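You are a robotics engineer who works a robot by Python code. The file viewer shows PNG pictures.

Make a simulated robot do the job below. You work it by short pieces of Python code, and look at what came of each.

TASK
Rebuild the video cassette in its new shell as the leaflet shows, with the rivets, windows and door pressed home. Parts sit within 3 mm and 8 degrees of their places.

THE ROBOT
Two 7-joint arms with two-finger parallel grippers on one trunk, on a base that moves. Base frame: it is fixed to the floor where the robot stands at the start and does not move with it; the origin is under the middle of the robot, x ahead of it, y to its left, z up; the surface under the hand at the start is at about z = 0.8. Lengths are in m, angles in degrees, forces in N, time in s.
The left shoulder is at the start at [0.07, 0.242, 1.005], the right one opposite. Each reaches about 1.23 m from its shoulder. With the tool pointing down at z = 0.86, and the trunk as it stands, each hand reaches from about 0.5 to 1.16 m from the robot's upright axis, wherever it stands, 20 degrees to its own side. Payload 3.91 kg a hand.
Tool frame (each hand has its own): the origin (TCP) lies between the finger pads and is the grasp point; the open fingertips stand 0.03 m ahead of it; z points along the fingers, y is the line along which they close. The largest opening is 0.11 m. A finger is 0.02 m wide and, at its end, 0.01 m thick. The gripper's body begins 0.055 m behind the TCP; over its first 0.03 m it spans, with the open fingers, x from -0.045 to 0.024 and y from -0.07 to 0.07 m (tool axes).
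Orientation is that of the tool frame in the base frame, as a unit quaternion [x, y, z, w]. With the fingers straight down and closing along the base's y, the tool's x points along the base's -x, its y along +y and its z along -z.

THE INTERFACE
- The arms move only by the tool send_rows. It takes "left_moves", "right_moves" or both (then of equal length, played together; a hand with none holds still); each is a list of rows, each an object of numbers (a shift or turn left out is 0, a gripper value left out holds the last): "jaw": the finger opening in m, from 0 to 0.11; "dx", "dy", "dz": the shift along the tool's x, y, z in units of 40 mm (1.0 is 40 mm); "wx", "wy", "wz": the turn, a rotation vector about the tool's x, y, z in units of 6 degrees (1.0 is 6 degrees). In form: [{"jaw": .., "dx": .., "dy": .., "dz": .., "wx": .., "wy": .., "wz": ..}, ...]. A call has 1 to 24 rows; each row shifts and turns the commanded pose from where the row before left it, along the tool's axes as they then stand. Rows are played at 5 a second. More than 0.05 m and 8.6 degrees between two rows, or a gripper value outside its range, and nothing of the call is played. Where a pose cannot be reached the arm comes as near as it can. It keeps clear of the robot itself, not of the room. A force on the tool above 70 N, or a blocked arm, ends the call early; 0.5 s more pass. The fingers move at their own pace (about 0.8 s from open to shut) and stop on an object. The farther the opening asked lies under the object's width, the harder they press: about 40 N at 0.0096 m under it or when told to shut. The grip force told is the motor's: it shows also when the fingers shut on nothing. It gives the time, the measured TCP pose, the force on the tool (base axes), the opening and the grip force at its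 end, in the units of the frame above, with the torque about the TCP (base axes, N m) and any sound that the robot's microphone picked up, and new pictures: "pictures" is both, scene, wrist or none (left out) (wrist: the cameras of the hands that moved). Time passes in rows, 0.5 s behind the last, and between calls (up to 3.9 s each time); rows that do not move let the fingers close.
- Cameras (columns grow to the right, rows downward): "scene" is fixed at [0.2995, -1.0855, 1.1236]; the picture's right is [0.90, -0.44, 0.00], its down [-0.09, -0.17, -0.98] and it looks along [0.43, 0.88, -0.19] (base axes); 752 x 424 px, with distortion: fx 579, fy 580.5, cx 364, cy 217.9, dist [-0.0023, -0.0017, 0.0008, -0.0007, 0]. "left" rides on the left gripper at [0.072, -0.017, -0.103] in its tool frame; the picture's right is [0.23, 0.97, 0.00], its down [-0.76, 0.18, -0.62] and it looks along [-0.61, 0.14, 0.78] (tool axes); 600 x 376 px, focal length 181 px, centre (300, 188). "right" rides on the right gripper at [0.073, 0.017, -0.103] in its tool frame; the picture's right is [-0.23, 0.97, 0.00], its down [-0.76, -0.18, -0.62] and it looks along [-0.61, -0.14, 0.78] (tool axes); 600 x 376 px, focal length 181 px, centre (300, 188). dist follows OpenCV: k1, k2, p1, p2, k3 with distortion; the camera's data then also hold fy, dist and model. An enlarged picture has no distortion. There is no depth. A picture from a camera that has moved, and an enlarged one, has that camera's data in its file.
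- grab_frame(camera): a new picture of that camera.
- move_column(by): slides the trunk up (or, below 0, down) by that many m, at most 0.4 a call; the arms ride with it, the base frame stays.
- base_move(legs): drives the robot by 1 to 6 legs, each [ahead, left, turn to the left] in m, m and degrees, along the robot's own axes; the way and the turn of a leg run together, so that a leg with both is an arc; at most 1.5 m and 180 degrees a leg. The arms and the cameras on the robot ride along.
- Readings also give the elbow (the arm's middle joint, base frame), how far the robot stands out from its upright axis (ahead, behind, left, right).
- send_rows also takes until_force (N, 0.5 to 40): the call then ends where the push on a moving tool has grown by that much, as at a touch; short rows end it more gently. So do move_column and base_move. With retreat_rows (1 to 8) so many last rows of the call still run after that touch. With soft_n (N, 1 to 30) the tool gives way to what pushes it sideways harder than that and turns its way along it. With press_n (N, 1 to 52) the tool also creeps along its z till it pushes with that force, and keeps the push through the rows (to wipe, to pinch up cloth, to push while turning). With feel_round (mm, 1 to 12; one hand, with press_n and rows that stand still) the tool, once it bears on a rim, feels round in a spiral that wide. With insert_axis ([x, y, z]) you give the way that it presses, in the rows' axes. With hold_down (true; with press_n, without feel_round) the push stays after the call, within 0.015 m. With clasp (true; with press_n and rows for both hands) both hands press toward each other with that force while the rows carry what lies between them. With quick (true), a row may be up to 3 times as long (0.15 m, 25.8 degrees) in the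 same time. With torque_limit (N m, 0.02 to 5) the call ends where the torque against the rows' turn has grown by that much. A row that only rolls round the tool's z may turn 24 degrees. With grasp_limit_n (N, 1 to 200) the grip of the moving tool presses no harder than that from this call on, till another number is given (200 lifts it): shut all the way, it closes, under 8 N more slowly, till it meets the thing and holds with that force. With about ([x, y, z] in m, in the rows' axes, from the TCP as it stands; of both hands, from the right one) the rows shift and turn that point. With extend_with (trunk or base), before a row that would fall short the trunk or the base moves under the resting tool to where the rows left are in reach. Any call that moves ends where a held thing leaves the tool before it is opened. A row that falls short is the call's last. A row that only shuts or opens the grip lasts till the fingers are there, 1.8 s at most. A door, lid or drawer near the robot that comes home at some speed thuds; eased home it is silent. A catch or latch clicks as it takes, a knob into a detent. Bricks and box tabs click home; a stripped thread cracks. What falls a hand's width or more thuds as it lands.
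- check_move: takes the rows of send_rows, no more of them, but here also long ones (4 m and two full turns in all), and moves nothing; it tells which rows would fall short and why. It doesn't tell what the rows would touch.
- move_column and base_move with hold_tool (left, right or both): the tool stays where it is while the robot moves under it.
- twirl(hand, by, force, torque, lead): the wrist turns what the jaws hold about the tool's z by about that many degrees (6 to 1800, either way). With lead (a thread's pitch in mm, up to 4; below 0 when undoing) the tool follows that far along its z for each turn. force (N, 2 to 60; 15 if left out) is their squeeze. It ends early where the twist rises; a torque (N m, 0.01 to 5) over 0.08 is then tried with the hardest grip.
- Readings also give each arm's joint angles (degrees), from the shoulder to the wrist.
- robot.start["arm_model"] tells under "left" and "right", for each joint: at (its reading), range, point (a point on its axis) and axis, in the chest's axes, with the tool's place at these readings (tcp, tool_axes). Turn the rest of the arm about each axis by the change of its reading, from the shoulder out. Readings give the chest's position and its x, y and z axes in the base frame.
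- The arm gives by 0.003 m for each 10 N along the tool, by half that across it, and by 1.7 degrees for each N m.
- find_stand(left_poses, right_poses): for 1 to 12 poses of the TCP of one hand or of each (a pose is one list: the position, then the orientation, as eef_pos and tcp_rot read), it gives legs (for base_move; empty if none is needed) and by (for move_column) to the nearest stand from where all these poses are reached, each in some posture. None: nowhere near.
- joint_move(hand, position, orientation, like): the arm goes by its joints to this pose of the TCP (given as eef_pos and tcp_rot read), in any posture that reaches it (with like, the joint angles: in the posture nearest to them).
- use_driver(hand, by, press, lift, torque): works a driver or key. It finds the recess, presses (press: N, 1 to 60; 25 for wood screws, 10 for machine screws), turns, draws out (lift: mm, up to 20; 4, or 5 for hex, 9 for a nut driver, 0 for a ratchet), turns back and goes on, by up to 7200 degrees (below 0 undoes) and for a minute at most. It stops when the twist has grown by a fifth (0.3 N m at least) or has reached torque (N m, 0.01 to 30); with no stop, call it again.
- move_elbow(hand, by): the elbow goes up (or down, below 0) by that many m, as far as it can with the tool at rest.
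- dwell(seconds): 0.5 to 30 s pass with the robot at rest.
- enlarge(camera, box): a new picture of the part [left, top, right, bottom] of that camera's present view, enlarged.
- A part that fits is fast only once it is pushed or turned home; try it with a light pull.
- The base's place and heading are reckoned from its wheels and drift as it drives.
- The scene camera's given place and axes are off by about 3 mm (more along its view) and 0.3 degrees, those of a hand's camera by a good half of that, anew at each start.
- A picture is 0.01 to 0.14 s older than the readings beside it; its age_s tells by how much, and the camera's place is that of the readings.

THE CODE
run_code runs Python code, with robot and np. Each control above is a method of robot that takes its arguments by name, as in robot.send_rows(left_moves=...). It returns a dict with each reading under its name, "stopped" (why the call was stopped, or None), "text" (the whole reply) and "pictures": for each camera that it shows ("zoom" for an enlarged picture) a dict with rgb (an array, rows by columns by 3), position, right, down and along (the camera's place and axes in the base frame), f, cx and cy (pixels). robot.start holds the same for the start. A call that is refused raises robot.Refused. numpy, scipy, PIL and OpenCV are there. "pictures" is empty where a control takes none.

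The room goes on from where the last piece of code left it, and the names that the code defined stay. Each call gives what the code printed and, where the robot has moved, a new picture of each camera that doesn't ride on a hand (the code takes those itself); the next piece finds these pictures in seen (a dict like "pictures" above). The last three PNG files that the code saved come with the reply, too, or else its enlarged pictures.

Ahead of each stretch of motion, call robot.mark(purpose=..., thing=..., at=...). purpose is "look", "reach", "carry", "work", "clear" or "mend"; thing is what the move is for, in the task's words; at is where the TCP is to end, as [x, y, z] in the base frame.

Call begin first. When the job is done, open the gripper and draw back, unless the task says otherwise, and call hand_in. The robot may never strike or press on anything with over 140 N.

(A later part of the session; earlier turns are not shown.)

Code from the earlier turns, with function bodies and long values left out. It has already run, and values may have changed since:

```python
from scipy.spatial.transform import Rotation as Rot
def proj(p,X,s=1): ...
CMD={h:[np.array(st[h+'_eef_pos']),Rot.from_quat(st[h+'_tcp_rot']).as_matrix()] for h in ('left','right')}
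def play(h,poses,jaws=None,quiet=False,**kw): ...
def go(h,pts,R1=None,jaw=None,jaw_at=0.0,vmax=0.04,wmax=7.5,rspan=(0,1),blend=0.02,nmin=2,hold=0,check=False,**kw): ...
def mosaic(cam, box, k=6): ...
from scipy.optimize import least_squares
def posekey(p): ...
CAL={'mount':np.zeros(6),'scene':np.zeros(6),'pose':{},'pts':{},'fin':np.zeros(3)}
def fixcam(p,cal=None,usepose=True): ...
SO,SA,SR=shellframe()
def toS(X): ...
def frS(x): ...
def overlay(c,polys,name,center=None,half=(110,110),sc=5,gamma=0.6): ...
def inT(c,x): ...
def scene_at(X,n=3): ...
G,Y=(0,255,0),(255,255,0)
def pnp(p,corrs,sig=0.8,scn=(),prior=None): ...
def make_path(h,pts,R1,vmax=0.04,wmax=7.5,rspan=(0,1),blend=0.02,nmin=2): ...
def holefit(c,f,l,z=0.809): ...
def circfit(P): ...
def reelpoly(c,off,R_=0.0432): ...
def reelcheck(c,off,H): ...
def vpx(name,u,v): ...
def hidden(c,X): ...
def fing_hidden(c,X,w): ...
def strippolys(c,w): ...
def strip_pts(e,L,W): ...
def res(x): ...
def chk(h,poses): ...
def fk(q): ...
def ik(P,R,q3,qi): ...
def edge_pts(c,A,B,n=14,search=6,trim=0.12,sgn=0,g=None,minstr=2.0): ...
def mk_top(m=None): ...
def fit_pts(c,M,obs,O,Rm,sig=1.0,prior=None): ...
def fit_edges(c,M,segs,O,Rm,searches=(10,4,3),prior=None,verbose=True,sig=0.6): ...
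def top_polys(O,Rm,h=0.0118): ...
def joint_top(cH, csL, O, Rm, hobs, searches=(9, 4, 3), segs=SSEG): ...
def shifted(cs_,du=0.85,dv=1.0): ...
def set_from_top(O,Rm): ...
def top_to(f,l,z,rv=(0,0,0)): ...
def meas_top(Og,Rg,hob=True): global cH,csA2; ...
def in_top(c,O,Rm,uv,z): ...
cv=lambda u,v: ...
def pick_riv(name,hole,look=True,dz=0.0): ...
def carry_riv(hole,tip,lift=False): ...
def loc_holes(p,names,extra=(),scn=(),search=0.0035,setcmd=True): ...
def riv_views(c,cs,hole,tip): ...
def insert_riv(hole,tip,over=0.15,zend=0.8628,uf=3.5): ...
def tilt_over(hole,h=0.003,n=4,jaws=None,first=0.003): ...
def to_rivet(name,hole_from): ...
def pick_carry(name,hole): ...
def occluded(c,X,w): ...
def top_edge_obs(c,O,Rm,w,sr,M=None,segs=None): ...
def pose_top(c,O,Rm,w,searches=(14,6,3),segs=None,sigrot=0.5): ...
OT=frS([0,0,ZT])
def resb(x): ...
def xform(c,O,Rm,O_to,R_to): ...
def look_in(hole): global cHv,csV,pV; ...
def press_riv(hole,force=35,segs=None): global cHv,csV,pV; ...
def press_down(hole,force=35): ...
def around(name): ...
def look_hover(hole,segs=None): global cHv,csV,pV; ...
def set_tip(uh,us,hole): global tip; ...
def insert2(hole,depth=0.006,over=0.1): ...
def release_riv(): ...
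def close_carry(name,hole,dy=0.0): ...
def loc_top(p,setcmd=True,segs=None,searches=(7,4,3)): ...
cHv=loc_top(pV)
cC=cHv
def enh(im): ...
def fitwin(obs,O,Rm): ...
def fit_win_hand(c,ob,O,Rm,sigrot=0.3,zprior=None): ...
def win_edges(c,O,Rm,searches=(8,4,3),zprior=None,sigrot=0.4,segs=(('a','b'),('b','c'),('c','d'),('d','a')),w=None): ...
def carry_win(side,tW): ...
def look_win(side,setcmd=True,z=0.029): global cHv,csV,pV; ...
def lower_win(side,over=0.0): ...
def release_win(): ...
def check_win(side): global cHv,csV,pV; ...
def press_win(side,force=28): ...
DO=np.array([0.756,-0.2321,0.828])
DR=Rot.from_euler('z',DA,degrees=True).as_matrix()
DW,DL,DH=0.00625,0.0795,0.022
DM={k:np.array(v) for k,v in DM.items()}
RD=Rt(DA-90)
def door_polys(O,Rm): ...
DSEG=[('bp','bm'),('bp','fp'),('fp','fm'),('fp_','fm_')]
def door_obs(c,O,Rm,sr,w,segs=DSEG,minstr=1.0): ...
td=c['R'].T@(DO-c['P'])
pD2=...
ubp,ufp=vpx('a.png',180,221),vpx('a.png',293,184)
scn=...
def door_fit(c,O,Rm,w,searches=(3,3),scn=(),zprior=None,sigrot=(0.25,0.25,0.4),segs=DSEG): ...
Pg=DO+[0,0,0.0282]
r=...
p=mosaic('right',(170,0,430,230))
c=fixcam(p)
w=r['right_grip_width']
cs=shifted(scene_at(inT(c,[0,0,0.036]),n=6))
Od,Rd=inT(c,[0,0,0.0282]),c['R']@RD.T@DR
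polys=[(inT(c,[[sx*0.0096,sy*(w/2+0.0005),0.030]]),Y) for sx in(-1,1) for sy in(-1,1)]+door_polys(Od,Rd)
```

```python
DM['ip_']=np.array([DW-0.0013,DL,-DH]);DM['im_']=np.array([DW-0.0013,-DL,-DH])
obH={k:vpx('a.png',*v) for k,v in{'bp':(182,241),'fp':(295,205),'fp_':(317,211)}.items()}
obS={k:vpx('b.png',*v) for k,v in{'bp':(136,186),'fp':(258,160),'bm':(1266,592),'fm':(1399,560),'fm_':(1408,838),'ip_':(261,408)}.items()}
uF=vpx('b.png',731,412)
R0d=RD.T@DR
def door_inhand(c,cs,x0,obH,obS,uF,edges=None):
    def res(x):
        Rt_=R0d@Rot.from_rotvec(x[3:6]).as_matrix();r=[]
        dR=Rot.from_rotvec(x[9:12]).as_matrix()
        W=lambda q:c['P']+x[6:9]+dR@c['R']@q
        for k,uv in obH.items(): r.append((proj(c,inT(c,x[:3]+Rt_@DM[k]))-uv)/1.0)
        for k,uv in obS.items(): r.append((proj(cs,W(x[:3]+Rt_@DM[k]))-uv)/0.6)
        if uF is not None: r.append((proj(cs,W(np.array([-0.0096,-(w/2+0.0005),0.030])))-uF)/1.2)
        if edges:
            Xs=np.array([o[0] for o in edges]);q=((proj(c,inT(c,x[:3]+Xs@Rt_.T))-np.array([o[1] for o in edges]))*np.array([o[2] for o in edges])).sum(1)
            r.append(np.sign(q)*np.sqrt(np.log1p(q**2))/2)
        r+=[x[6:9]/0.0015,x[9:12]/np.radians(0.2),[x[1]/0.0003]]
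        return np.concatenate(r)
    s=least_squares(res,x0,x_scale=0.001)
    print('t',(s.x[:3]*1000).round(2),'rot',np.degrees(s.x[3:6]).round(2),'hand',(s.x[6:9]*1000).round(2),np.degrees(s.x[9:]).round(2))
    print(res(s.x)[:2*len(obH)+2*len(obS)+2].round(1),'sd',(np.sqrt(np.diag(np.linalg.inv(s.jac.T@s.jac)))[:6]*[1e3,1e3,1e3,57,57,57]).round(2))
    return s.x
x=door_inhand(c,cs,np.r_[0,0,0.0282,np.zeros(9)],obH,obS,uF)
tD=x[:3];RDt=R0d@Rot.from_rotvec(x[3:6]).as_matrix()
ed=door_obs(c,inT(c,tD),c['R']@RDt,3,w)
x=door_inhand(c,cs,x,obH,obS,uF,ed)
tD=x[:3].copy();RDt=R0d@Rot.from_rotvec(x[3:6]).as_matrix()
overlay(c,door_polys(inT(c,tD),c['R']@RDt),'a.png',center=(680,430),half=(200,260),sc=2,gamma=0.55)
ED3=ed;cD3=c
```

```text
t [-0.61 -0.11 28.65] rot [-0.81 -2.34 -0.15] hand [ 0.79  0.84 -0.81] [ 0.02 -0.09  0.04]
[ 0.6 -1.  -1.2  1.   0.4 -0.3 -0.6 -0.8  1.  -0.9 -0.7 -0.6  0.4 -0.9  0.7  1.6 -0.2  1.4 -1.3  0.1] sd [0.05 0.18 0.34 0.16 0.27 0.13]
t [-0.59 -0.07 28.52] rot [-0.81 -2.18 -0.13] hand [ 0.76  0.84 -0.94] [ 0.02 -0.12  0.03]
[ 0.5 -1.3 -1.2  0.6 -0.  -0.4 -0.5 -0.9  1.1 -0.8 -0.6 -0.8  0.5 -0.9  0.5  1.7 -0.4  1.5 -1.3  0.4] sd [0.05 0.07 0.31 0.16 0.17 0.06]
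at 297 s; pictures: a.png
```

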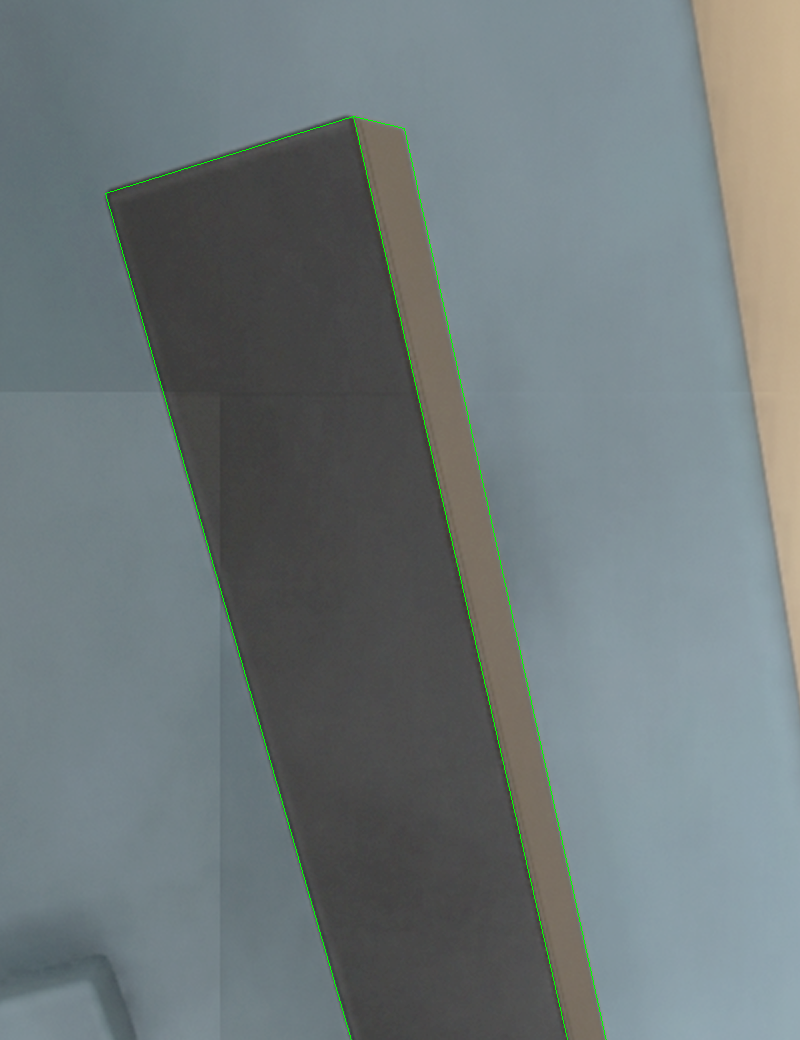

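```python
def door_to(f,l,z,rv=(0,0,0)):
    Rm=SR@Rot.from_rotvec(rv,degrees=True).as_matrix();R_=Rm@RDt.T
    return frS([f,l,z])-R_@tD,R_
overlay(cC,[(np.array([frS([0.05168,l,0.809]) for l in(-0.08,0.08)]),Y),(np.array([frS([0.05168,l,0.8064]) for l in(-0.08,0.08)]),G)],'c.png',center=proj(cC,frS([0.05,-0.06,0.812])),half=(200,110),sc=3.5,gamma=0.55)
Ph,Rh_=door_to(0.0452,0,0.8575)
P0=CMD['right'][0].copy();d=Ph-P0;d[2]=0;u=d/np.linalg.norm(d)
b=Ph-u*0.018;b[2]=0.897
r=go('right',[b,Ph],Rh_,vmax=0.025,blend=0.015,hold=1,rspan=(0,0.8))
SEG2=[('Fp','Bp'),('Fm','Bm'),('Bp','Bm'),('lfp','lbp'),('lbp','lbm'),('lbm','lfm'),('lfm','lfp'),('nOm','Fm'),('nOm','nIm')]
def look_door(setcmd=True,segs=SEG2):
    global cHv,csV,pV,Od,Rd
    pV=mosaic('right',(60,0,400,240));cHv=loc_top(pV,segs=segs,setcmd=setcmd)
    Od,Rd=inT(cHv,tD),cHv['R']@RDt
    print('door in shell',(toS(Od)*1000).round(2),'rot',Rot.from_matrix(SR.T@Rd).as_rotvec(degrees=True).round(2))
    for k in('fp_','fm_','bp','bm'): print(k,(toS(Od+Rd@DM[k])*1000).round(2),end=' ')
    print()
    overlay(cHv,door_polys(Od,Rd)+[(q,Y) for q,_ in top_polys(OT,SR)[:4]],'a.png',center=(1020,720),half=(1020,720),sc=0.7,gamma=0.55)
    csV=shifted(scene_at(frS([0.045,-0.03,0.832]),n=6))
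    overlay(csV,door_polys(Od,Rd)+[(q,Y) for q,_ in top_polys(OT,SR)[:1]],'b.png',center=proj(csV,frS([0.045,-0.01,0.832])),half=(210,170),sc=3.2,gamma=0.5)
look_door()
```

```text
t 299.9 stopped None pos [ 0.5568 -0.1346  0.8867] err mm [-3.3 -2.3  0.7] rot err [0.04 0.13 0.28] F [0.8, 0.1, 0.2] w 0.0119 gf 12.2
   joints [93.1, 48.7, -84.9, 130.9, -81.7, 93.9, -13.9] elbow [0.4549, -0.623, 1.0405] chest [0.0107, -0.0009, 1.0161]
   >> right joints allow a turn about the tool's z of [190.0, -150.0]
   >> right joints allow a turn about the tool's z of [190.0, -150.0]
n 92 med 0.15 inl 1.0 vs holes [0.39 0.35 0.25] corr [-1.46  1.05  0.99] vs cmd [-0.9  -0.38  0.21] rot [0.11 0.13 0.08]
door in shell [ 44.19  -0.21 857.71] rot [0.36 0.23 0.3 ]
fp_ [ 49.94  79.46 836.18] fm_ [ 50.77 -79.54 835.19] bp [ 37.52  79.25 858.23] bm [ 38.36 -79.74 857.24]
at 300 s; pictures: scene, c.png, a.png, b.png
```

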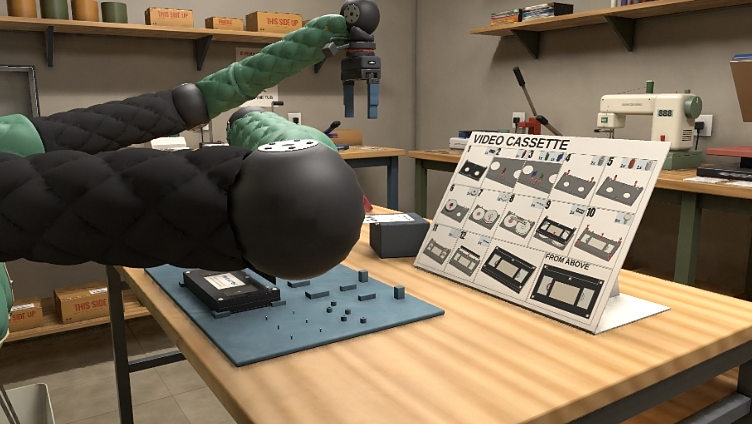

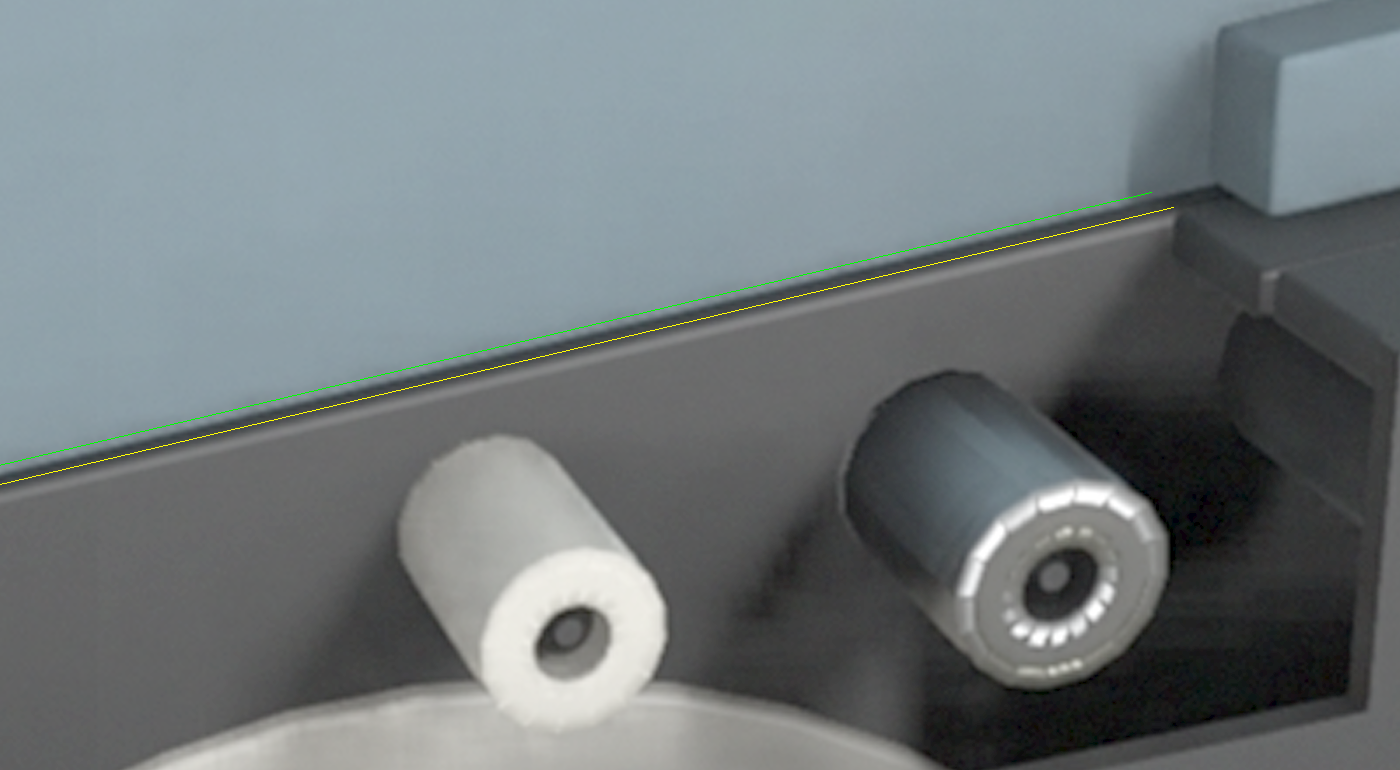

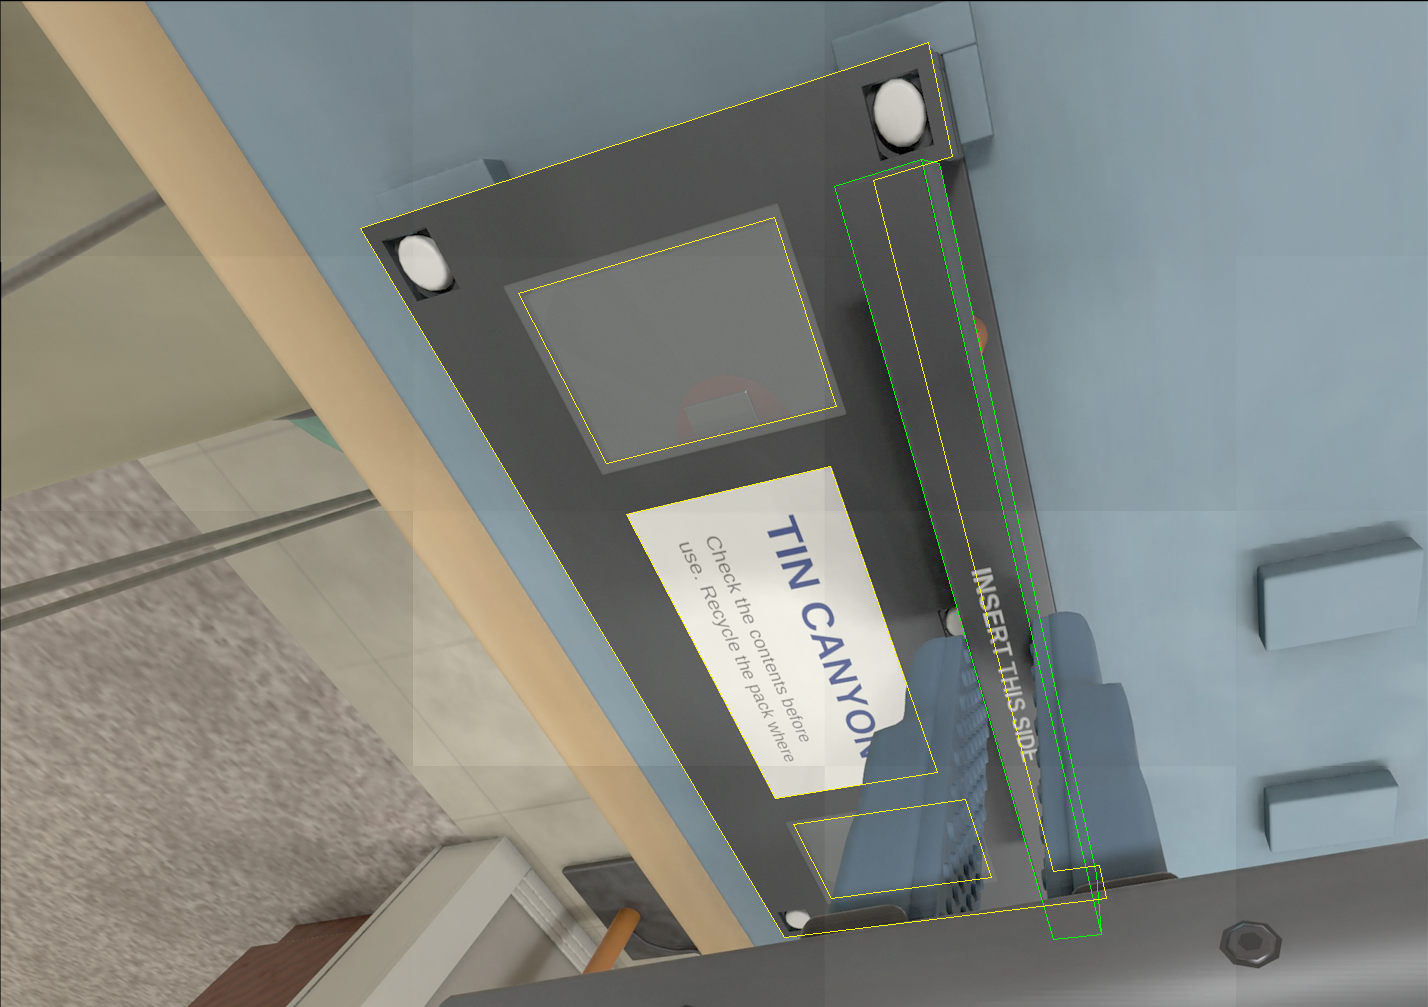

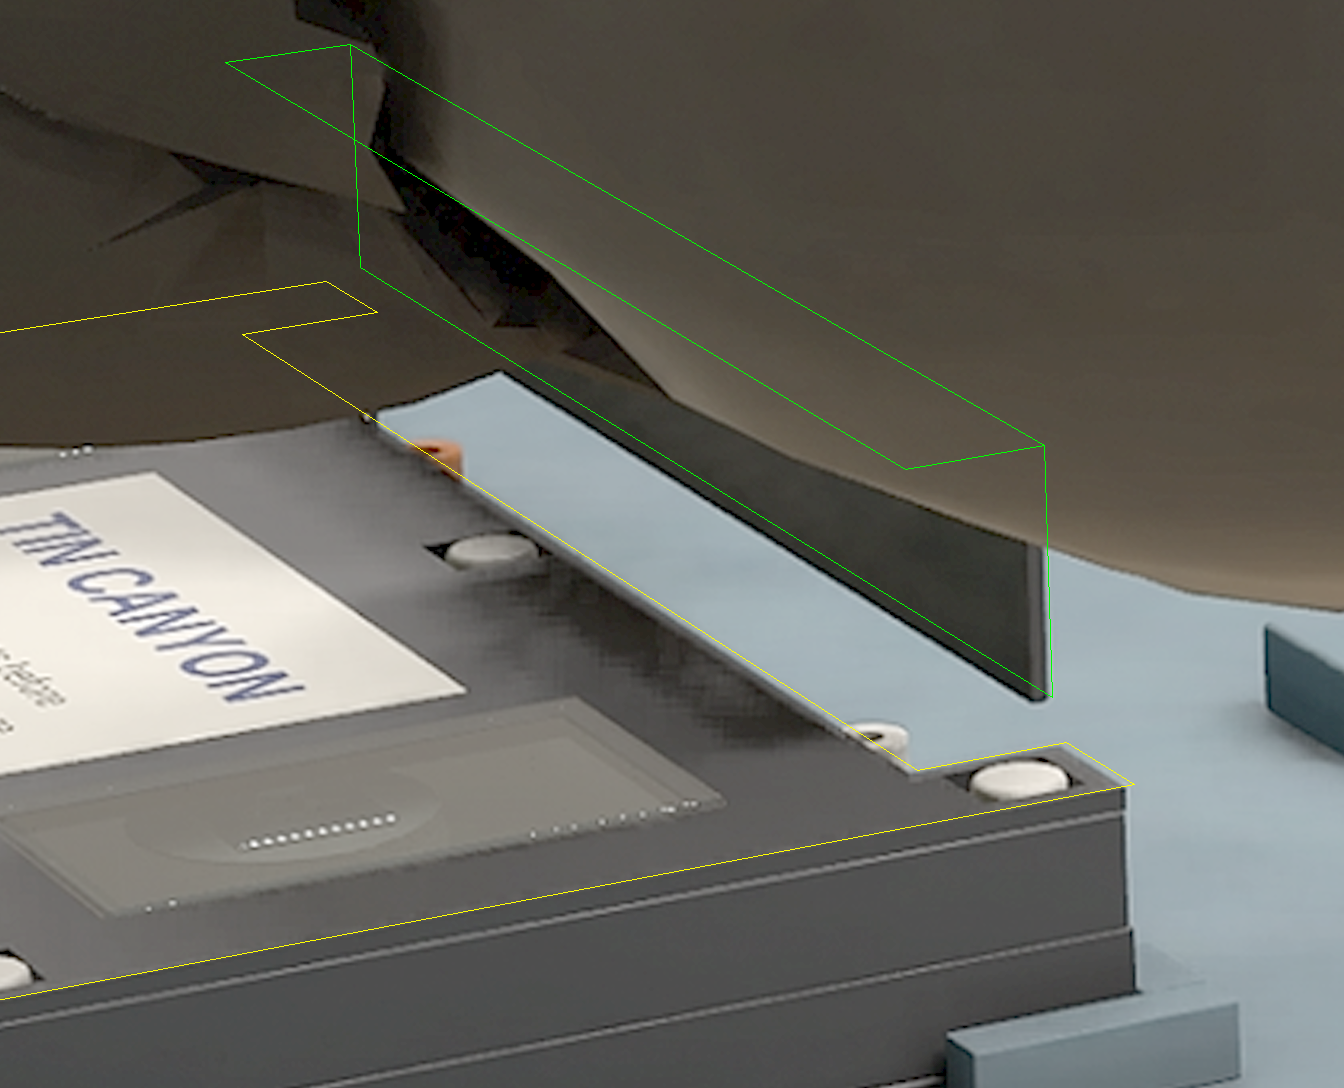

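```python
LD=0.00015
r=play('right',[door_to(0.0452,LD,0.8563),door_to(0.0452,LD,0.855),door_to(0.0452,LD,0.8545),door_to(0.0452,LD,0.8545)],until_force=2.5)
look_door()
X=frS([0.048,0.0798,0.8312])
overlay(cHv,[],'a.png',center=proj(cHv,X),half=(130,100),sc=4.5,gamma=0.45)
```

```text
t 301.1 stopped None pos [ 0.5591 -0.1343  0.8832] err mm [-1.  -2.1  0.2] rot err [-0.03 -0.28 -0.45] F [0.1, 0.7, -0.8] w 0.0119 gf 12.6
   joints [93.0, 48.5, -85.1, 131.0, -82.4, 93.8, -13.2] elbow [0.4565, -0.6223, 1.0409] chest [0.0107, -0.0009, 1.016]
   >> right joints allow a turn about the tool's z of [190.0, -150.0]
   >> right joints allow a turn about the tool's z of [190.0, -150.0]
n 91 med 0.17 inl 1.0 vs holes [ 0.6   0.38 -0.22] corr [ 0.32  1.18 -0.3 ] vs cmd [-0.59  0.41  0.03] rot [0.11 0.13 0.14]
door in shell [ 44.69   0.64 854.52] rot [ 0.16 -0.16 -0.19]
fp_ [ 51.27  80.18 832.77] fm_ [ 50.73 -78.82 832.31] bp [ 38.71  80.16 854.73] bm [ 38.17 -78.84 854.28]
at 301 s; pictures: scene, b.png, a.png
```

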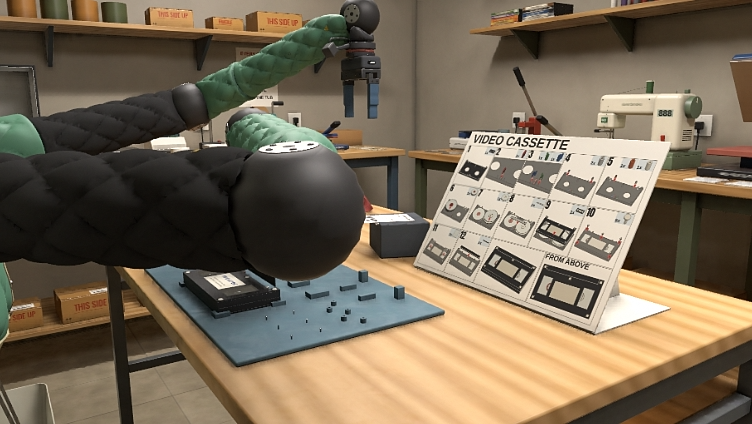

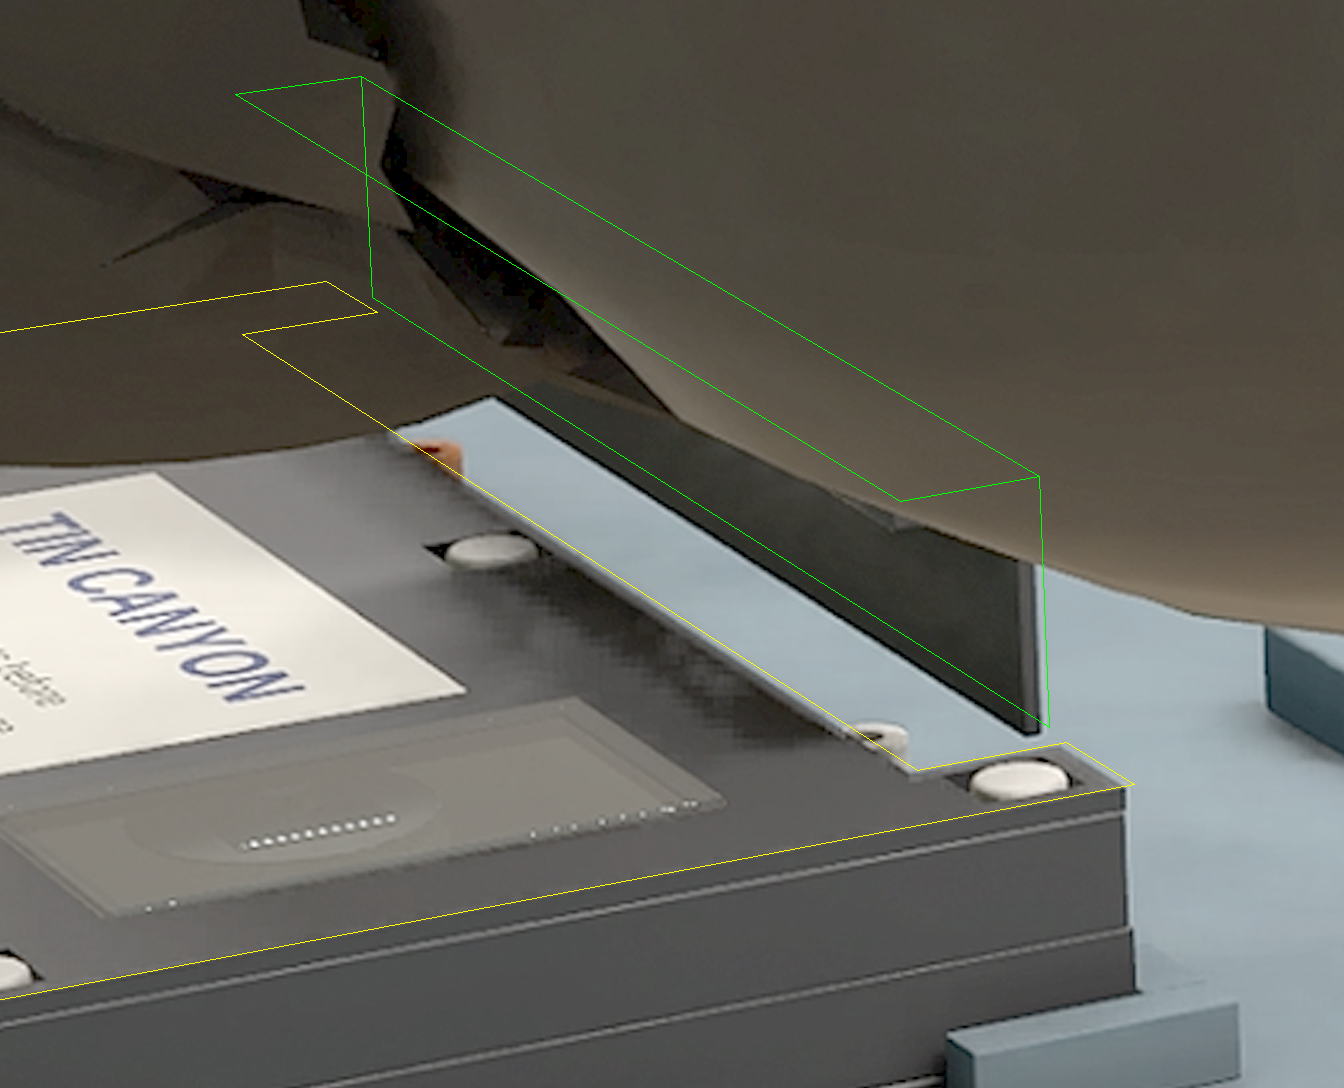

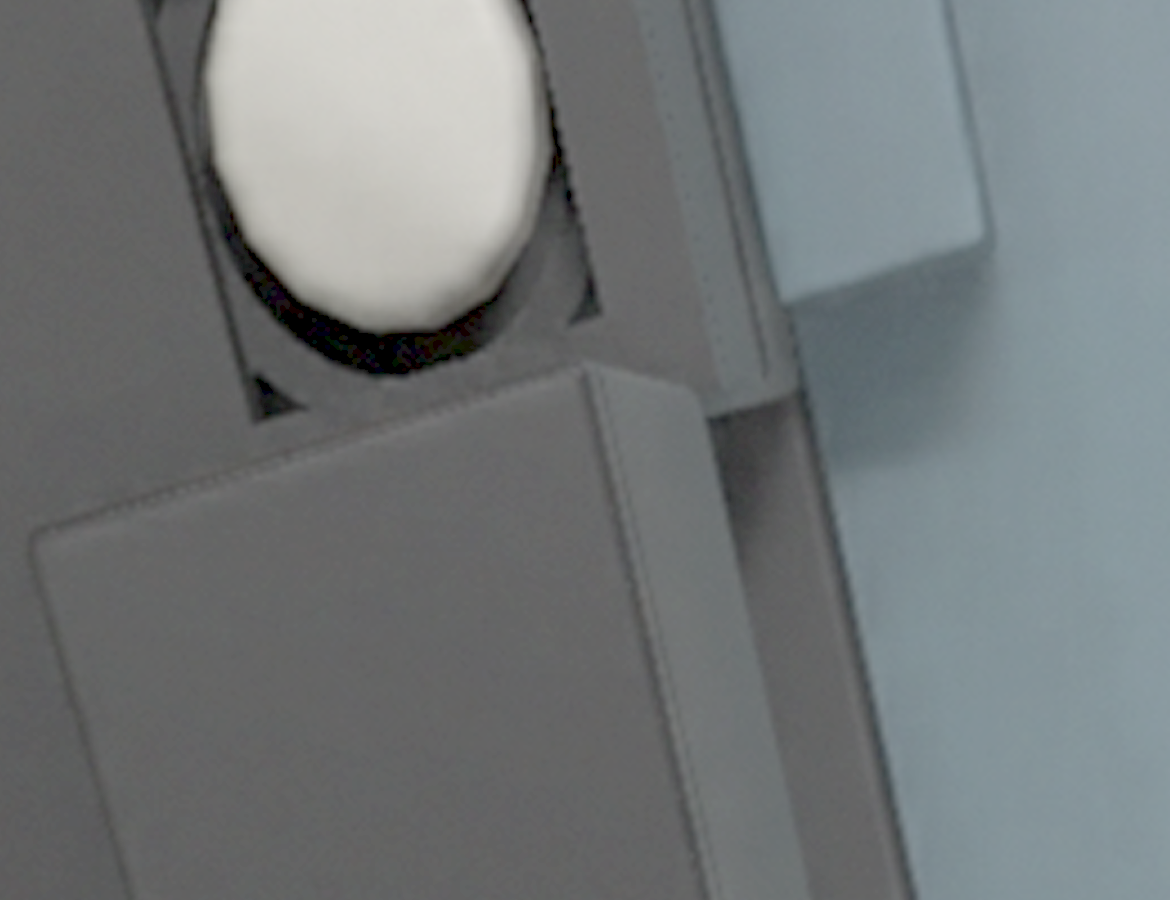

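```python
print(CMD['right'], tD, RDt, LD)
look_door(False)
```

```text
[array([ 0.5594, -0.1318,  0.883 ]), array([[-0.1087,  0.9934, -0.0368],
       [ 0.9939,  0.1092,  0.013 ],
       [ 0.0169, -0.0352, -0.9992]])] [-0.0006 -0.0001  0.0285] [[-0.002   0.9999  0.0141]
 [ 0.9993  0.0025 -0.038 ]
 [-0.0381  0.014  -0.9992]] 0.00015
n 91 med 0.17 inl 1.0 vs holes [ 0.62  0.36 -0.18] corr [ 0.32  1.18 -0.29] vs cmd [ 0.   -0.01  0.  ] rot [0.11 0.13 0.14]
door in shell [ 44.69   0.64 854.53] rot [ 0.17 -0.16 -0.2 ]
fp_ [ 51.28  80.18 832.78] fm_ [ 50.73 -78.82 832.31] bp [ 38.71  80.16 854.74] bm [ 38.17 -78.84 854.28]
at 301 s; pictures: a.png, b.png
```

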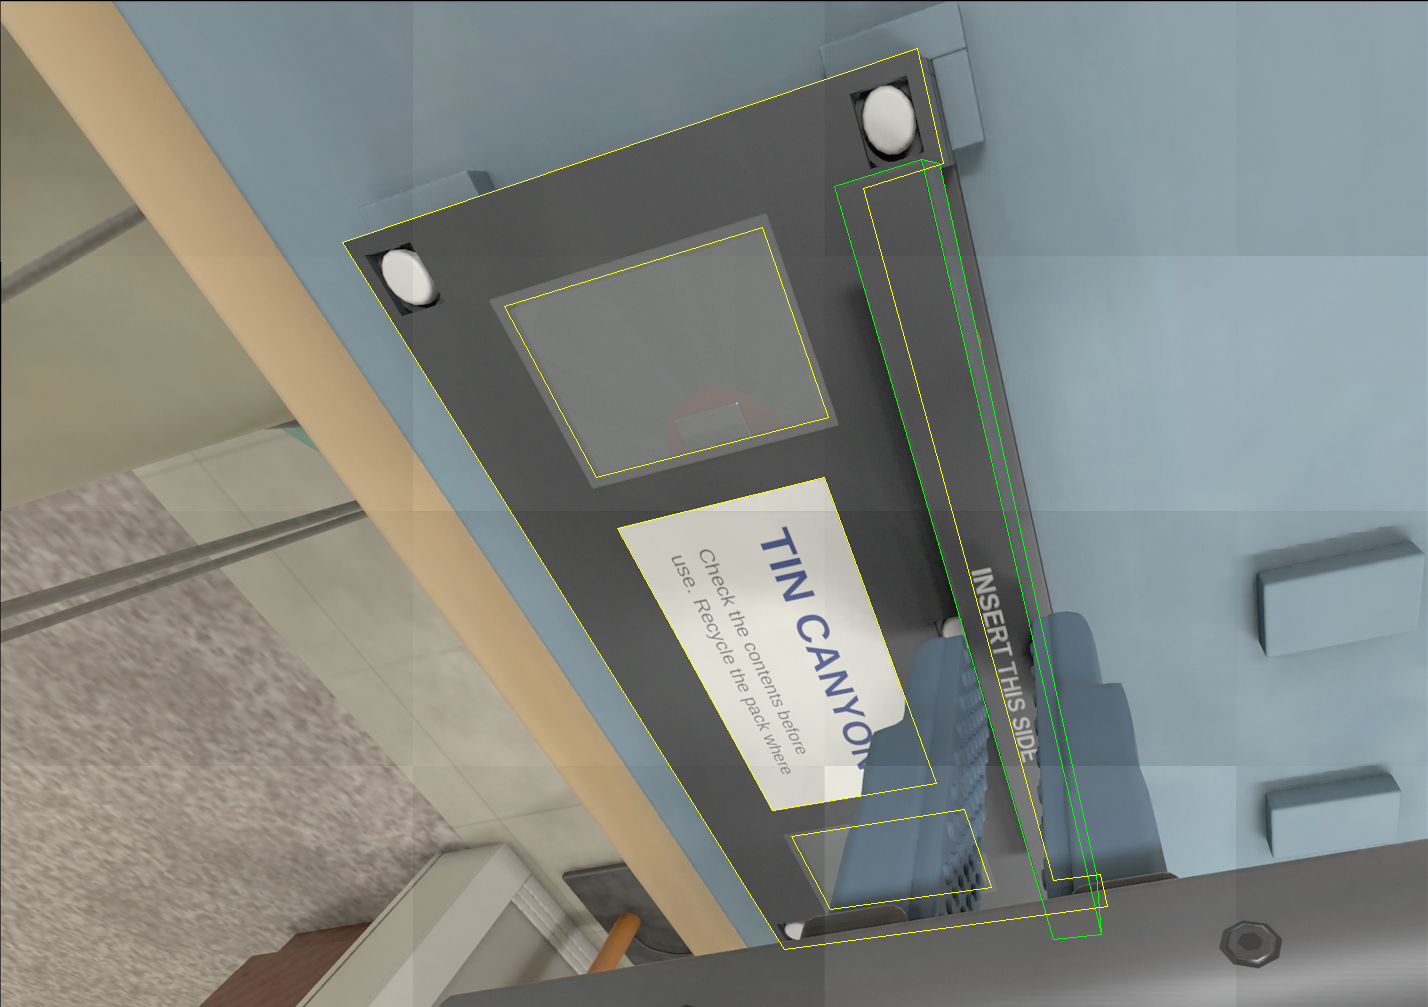

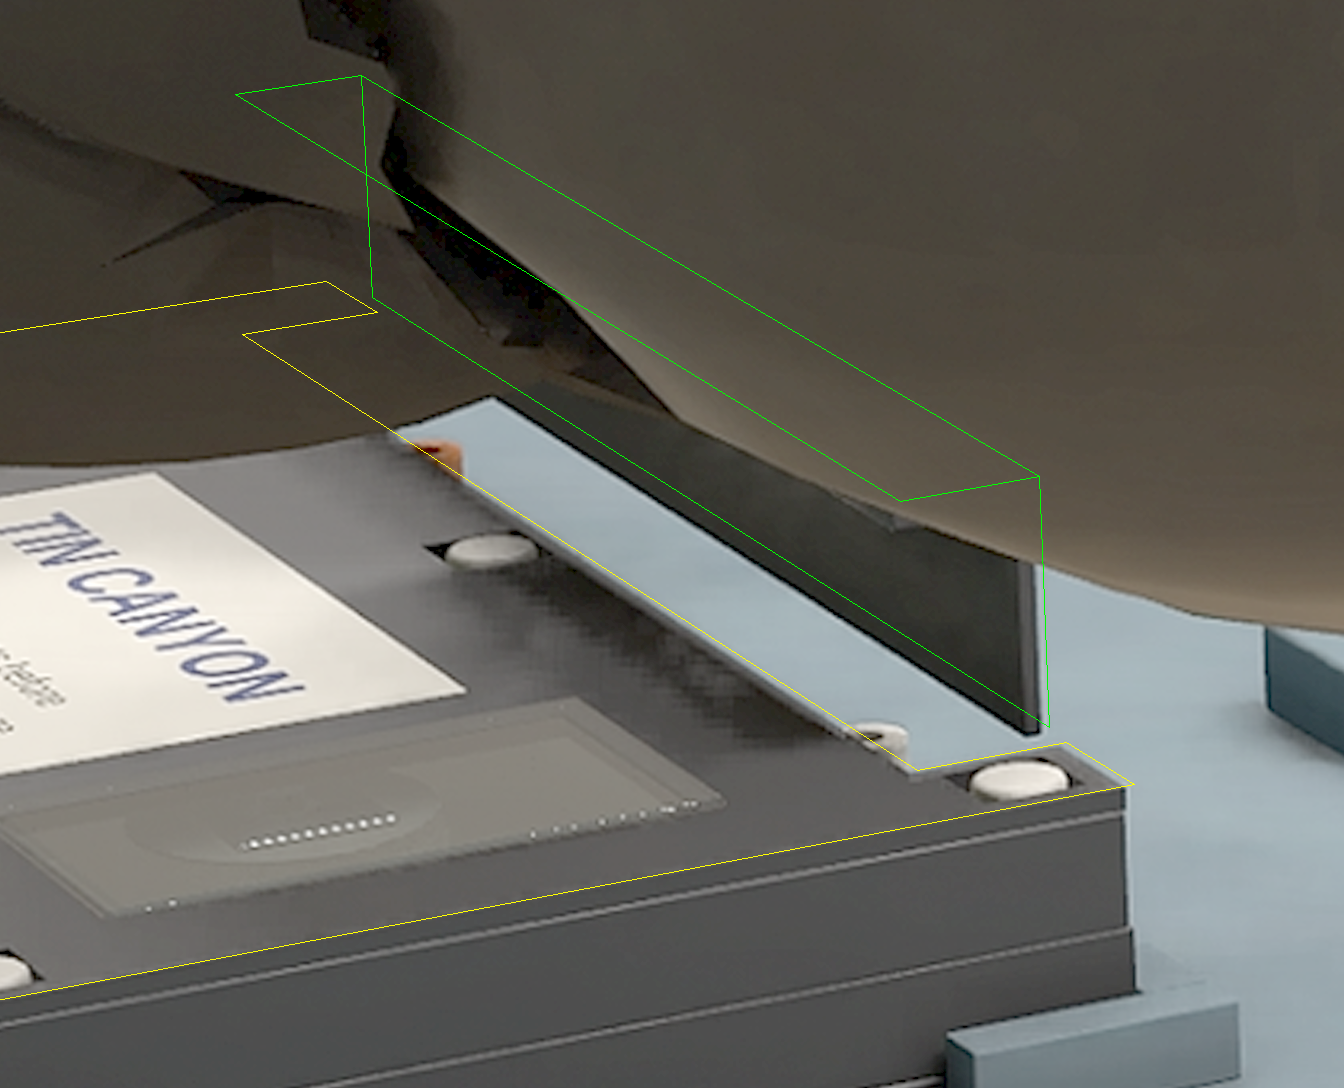

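```python
Pf,Rf=door_to(0.0452,LD,0.8335)
robot.mark(purpose='carry',thing='door',at=Pf.round(4).tolist())
r=play('right',[door_to(0.04515,0.00015,0.8541,(0,0,-0.08))]*2)
look_door(False)
```

```text
t 301.7 stopped None pos [ 0.56   -0.1322  0.8825] err mm [-0.  -0.  -0.1] rot err [-0.52  0.02  0.29] F [0.1, -0.9, 0.3] w 0.0119 gf 12.6
   joints [93.0, 48.3, -85.2, 130.7, -82.2, 94.2, -13.7] elbow [0.4568, -0.6205, 1.0401] chest [0.0108, -0.0009, 1.0161]
   >> right joints allow a turn about the tool's z of [190.0, -150.0]
   >> right joints allow a turn about the tool's z of [190.0, -150.0]
n 92 med 0.19 inl 1.0 vs holes [ 0.6   0.5  -0.11] corr [ 0.48  1.26 -0.27] vs cmd [ 1.09  0.48 -0.23] rot [0.06 0.15 0.16]
door in shell [ 46.14   0.52 853.88] rot [-0.21  0.2   0.29]
fp_ [ 51.91  79.97 831.57] fm_ [ 52.72 -79.03 832.15] bp [ 39.49  79.99 853.61] bm [ 40.29 -79.01 854.19]
at 302 s; pictures: scene, a.png, b.png
```

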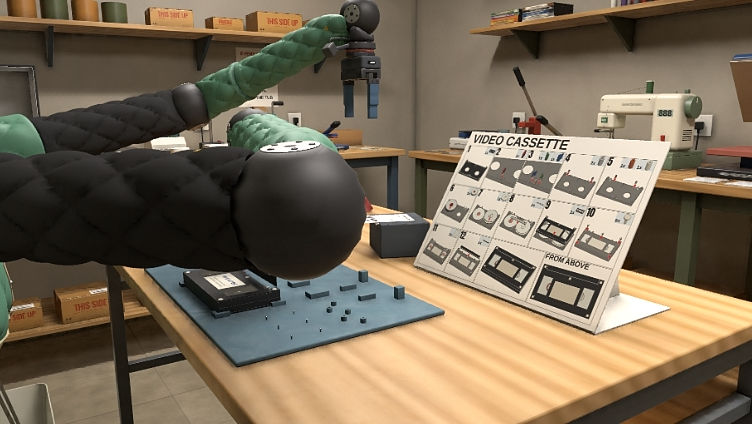

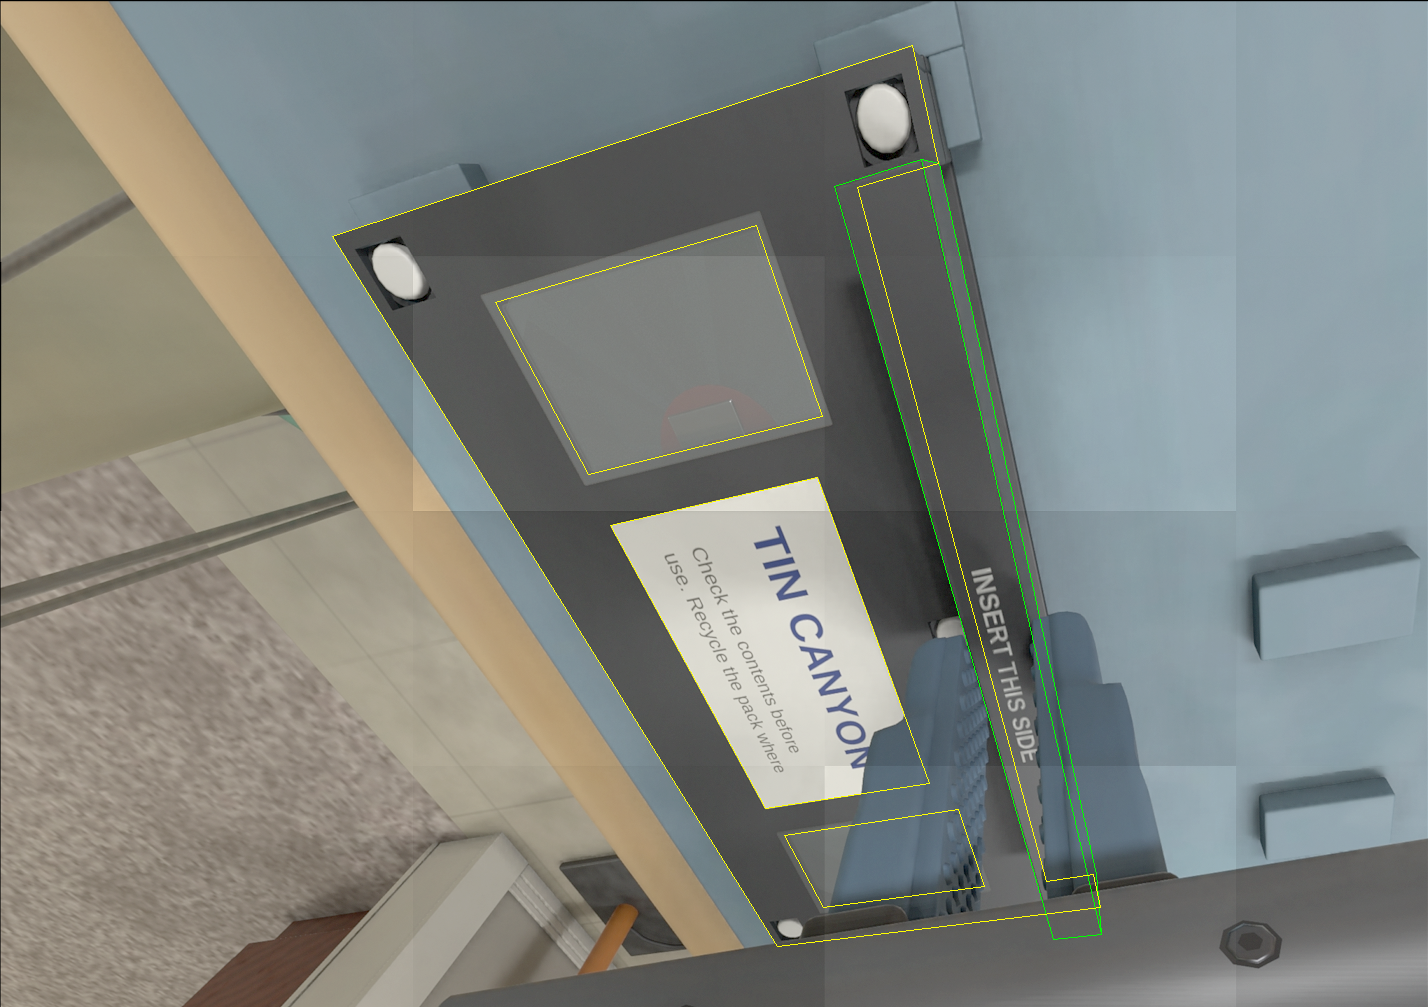

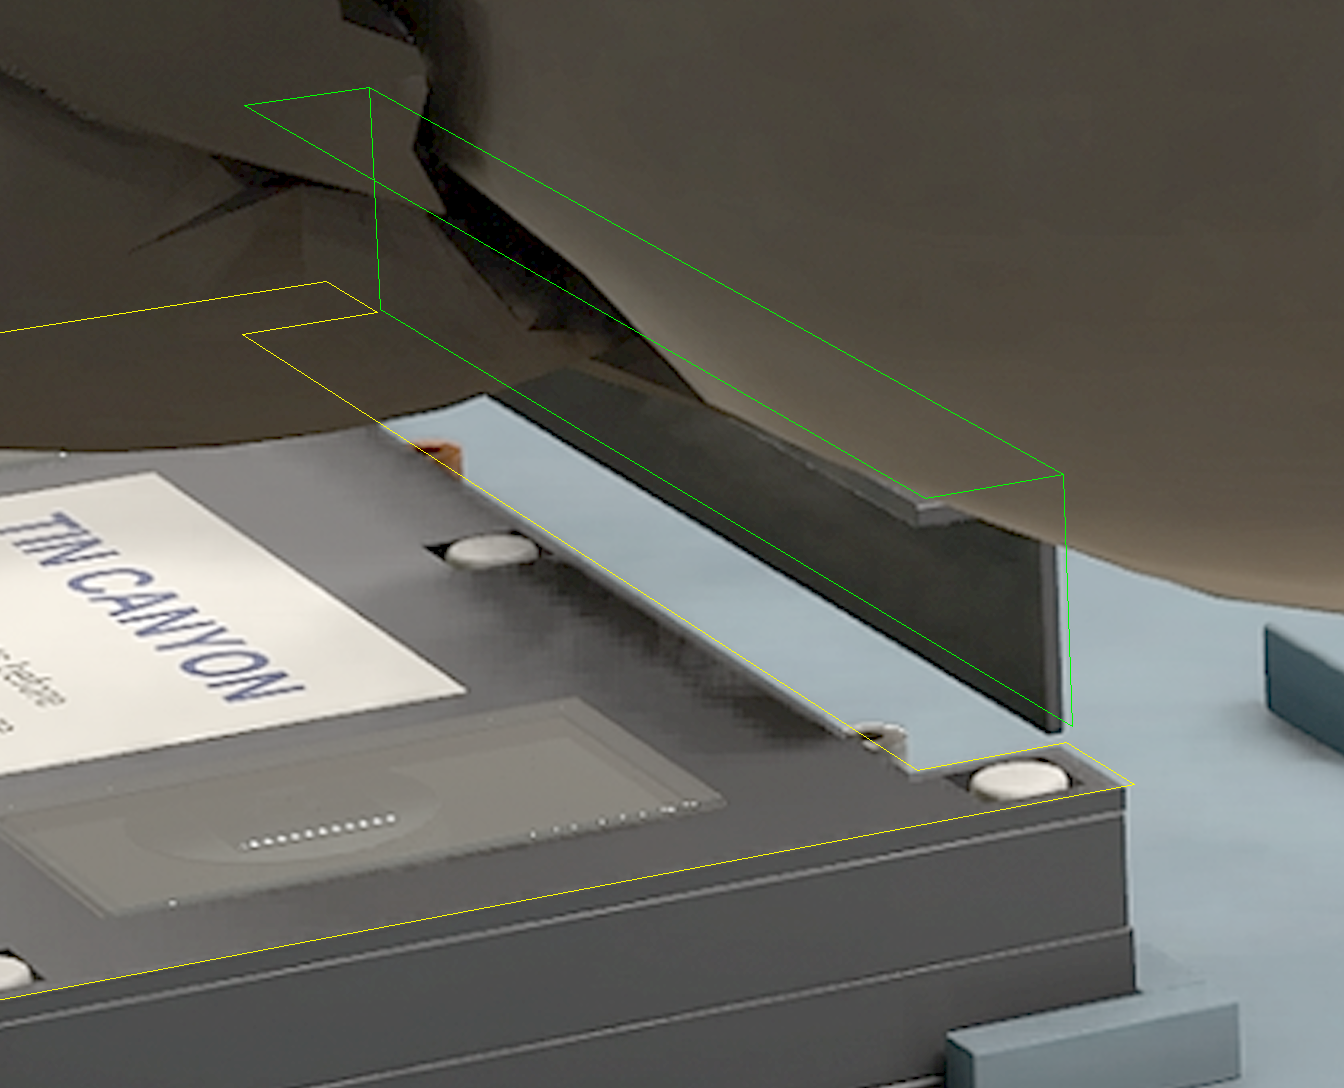

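```python
r=play('right',[door_to(0.04515,0.0001,z,(0,0,-0.08)) for z in (0.8530,0.8515,0.8495,0.847,0.8445,0.842,0.840)],until_force=2.5)
look_door(False)
```

```text
t 303.7 stopped None pos [ 0.5605 -0.1336  0.8712] err mm [ 0.5 -1.4  2.7] rot err [-0.44 -0.06  0.21] F [-0.2, -0.3, -1.2] w 0.0119 gf 12.6
   joints [92.0, 48.4, -85.8, 130.8, -83.6, 93.6, -13.9] elbow [0.457, -0.6216, 1.0344] chest [0.0107, -0.0009, 1.0161]
   >> right joints allow a turn about the tool's z of [190.0, -150.0]
   >> right joints allow a turn about the tool's z of [190.0, -150.0]
n 95 med 0.2 inl 0.98 vs holes [0.48 0.06 0.04] corr [-0.34  0.94  0.17] vs cmd [ 1.63 -0.16  0.94] rot [0.09 0.06 0.08]
door in shell [ 46.7   -0.17 840.94] rot [-0.2   0.16  0.2 ]
fp_ [ 52.6   79.28 818.65] fm_ [ 53.17 -79.72 819.2 ] bp [ 40.16  79.31 840.69] bm [ 40.73 -79.69 841.23]
at 304 s; pictures: scene, a.png, b.png
```

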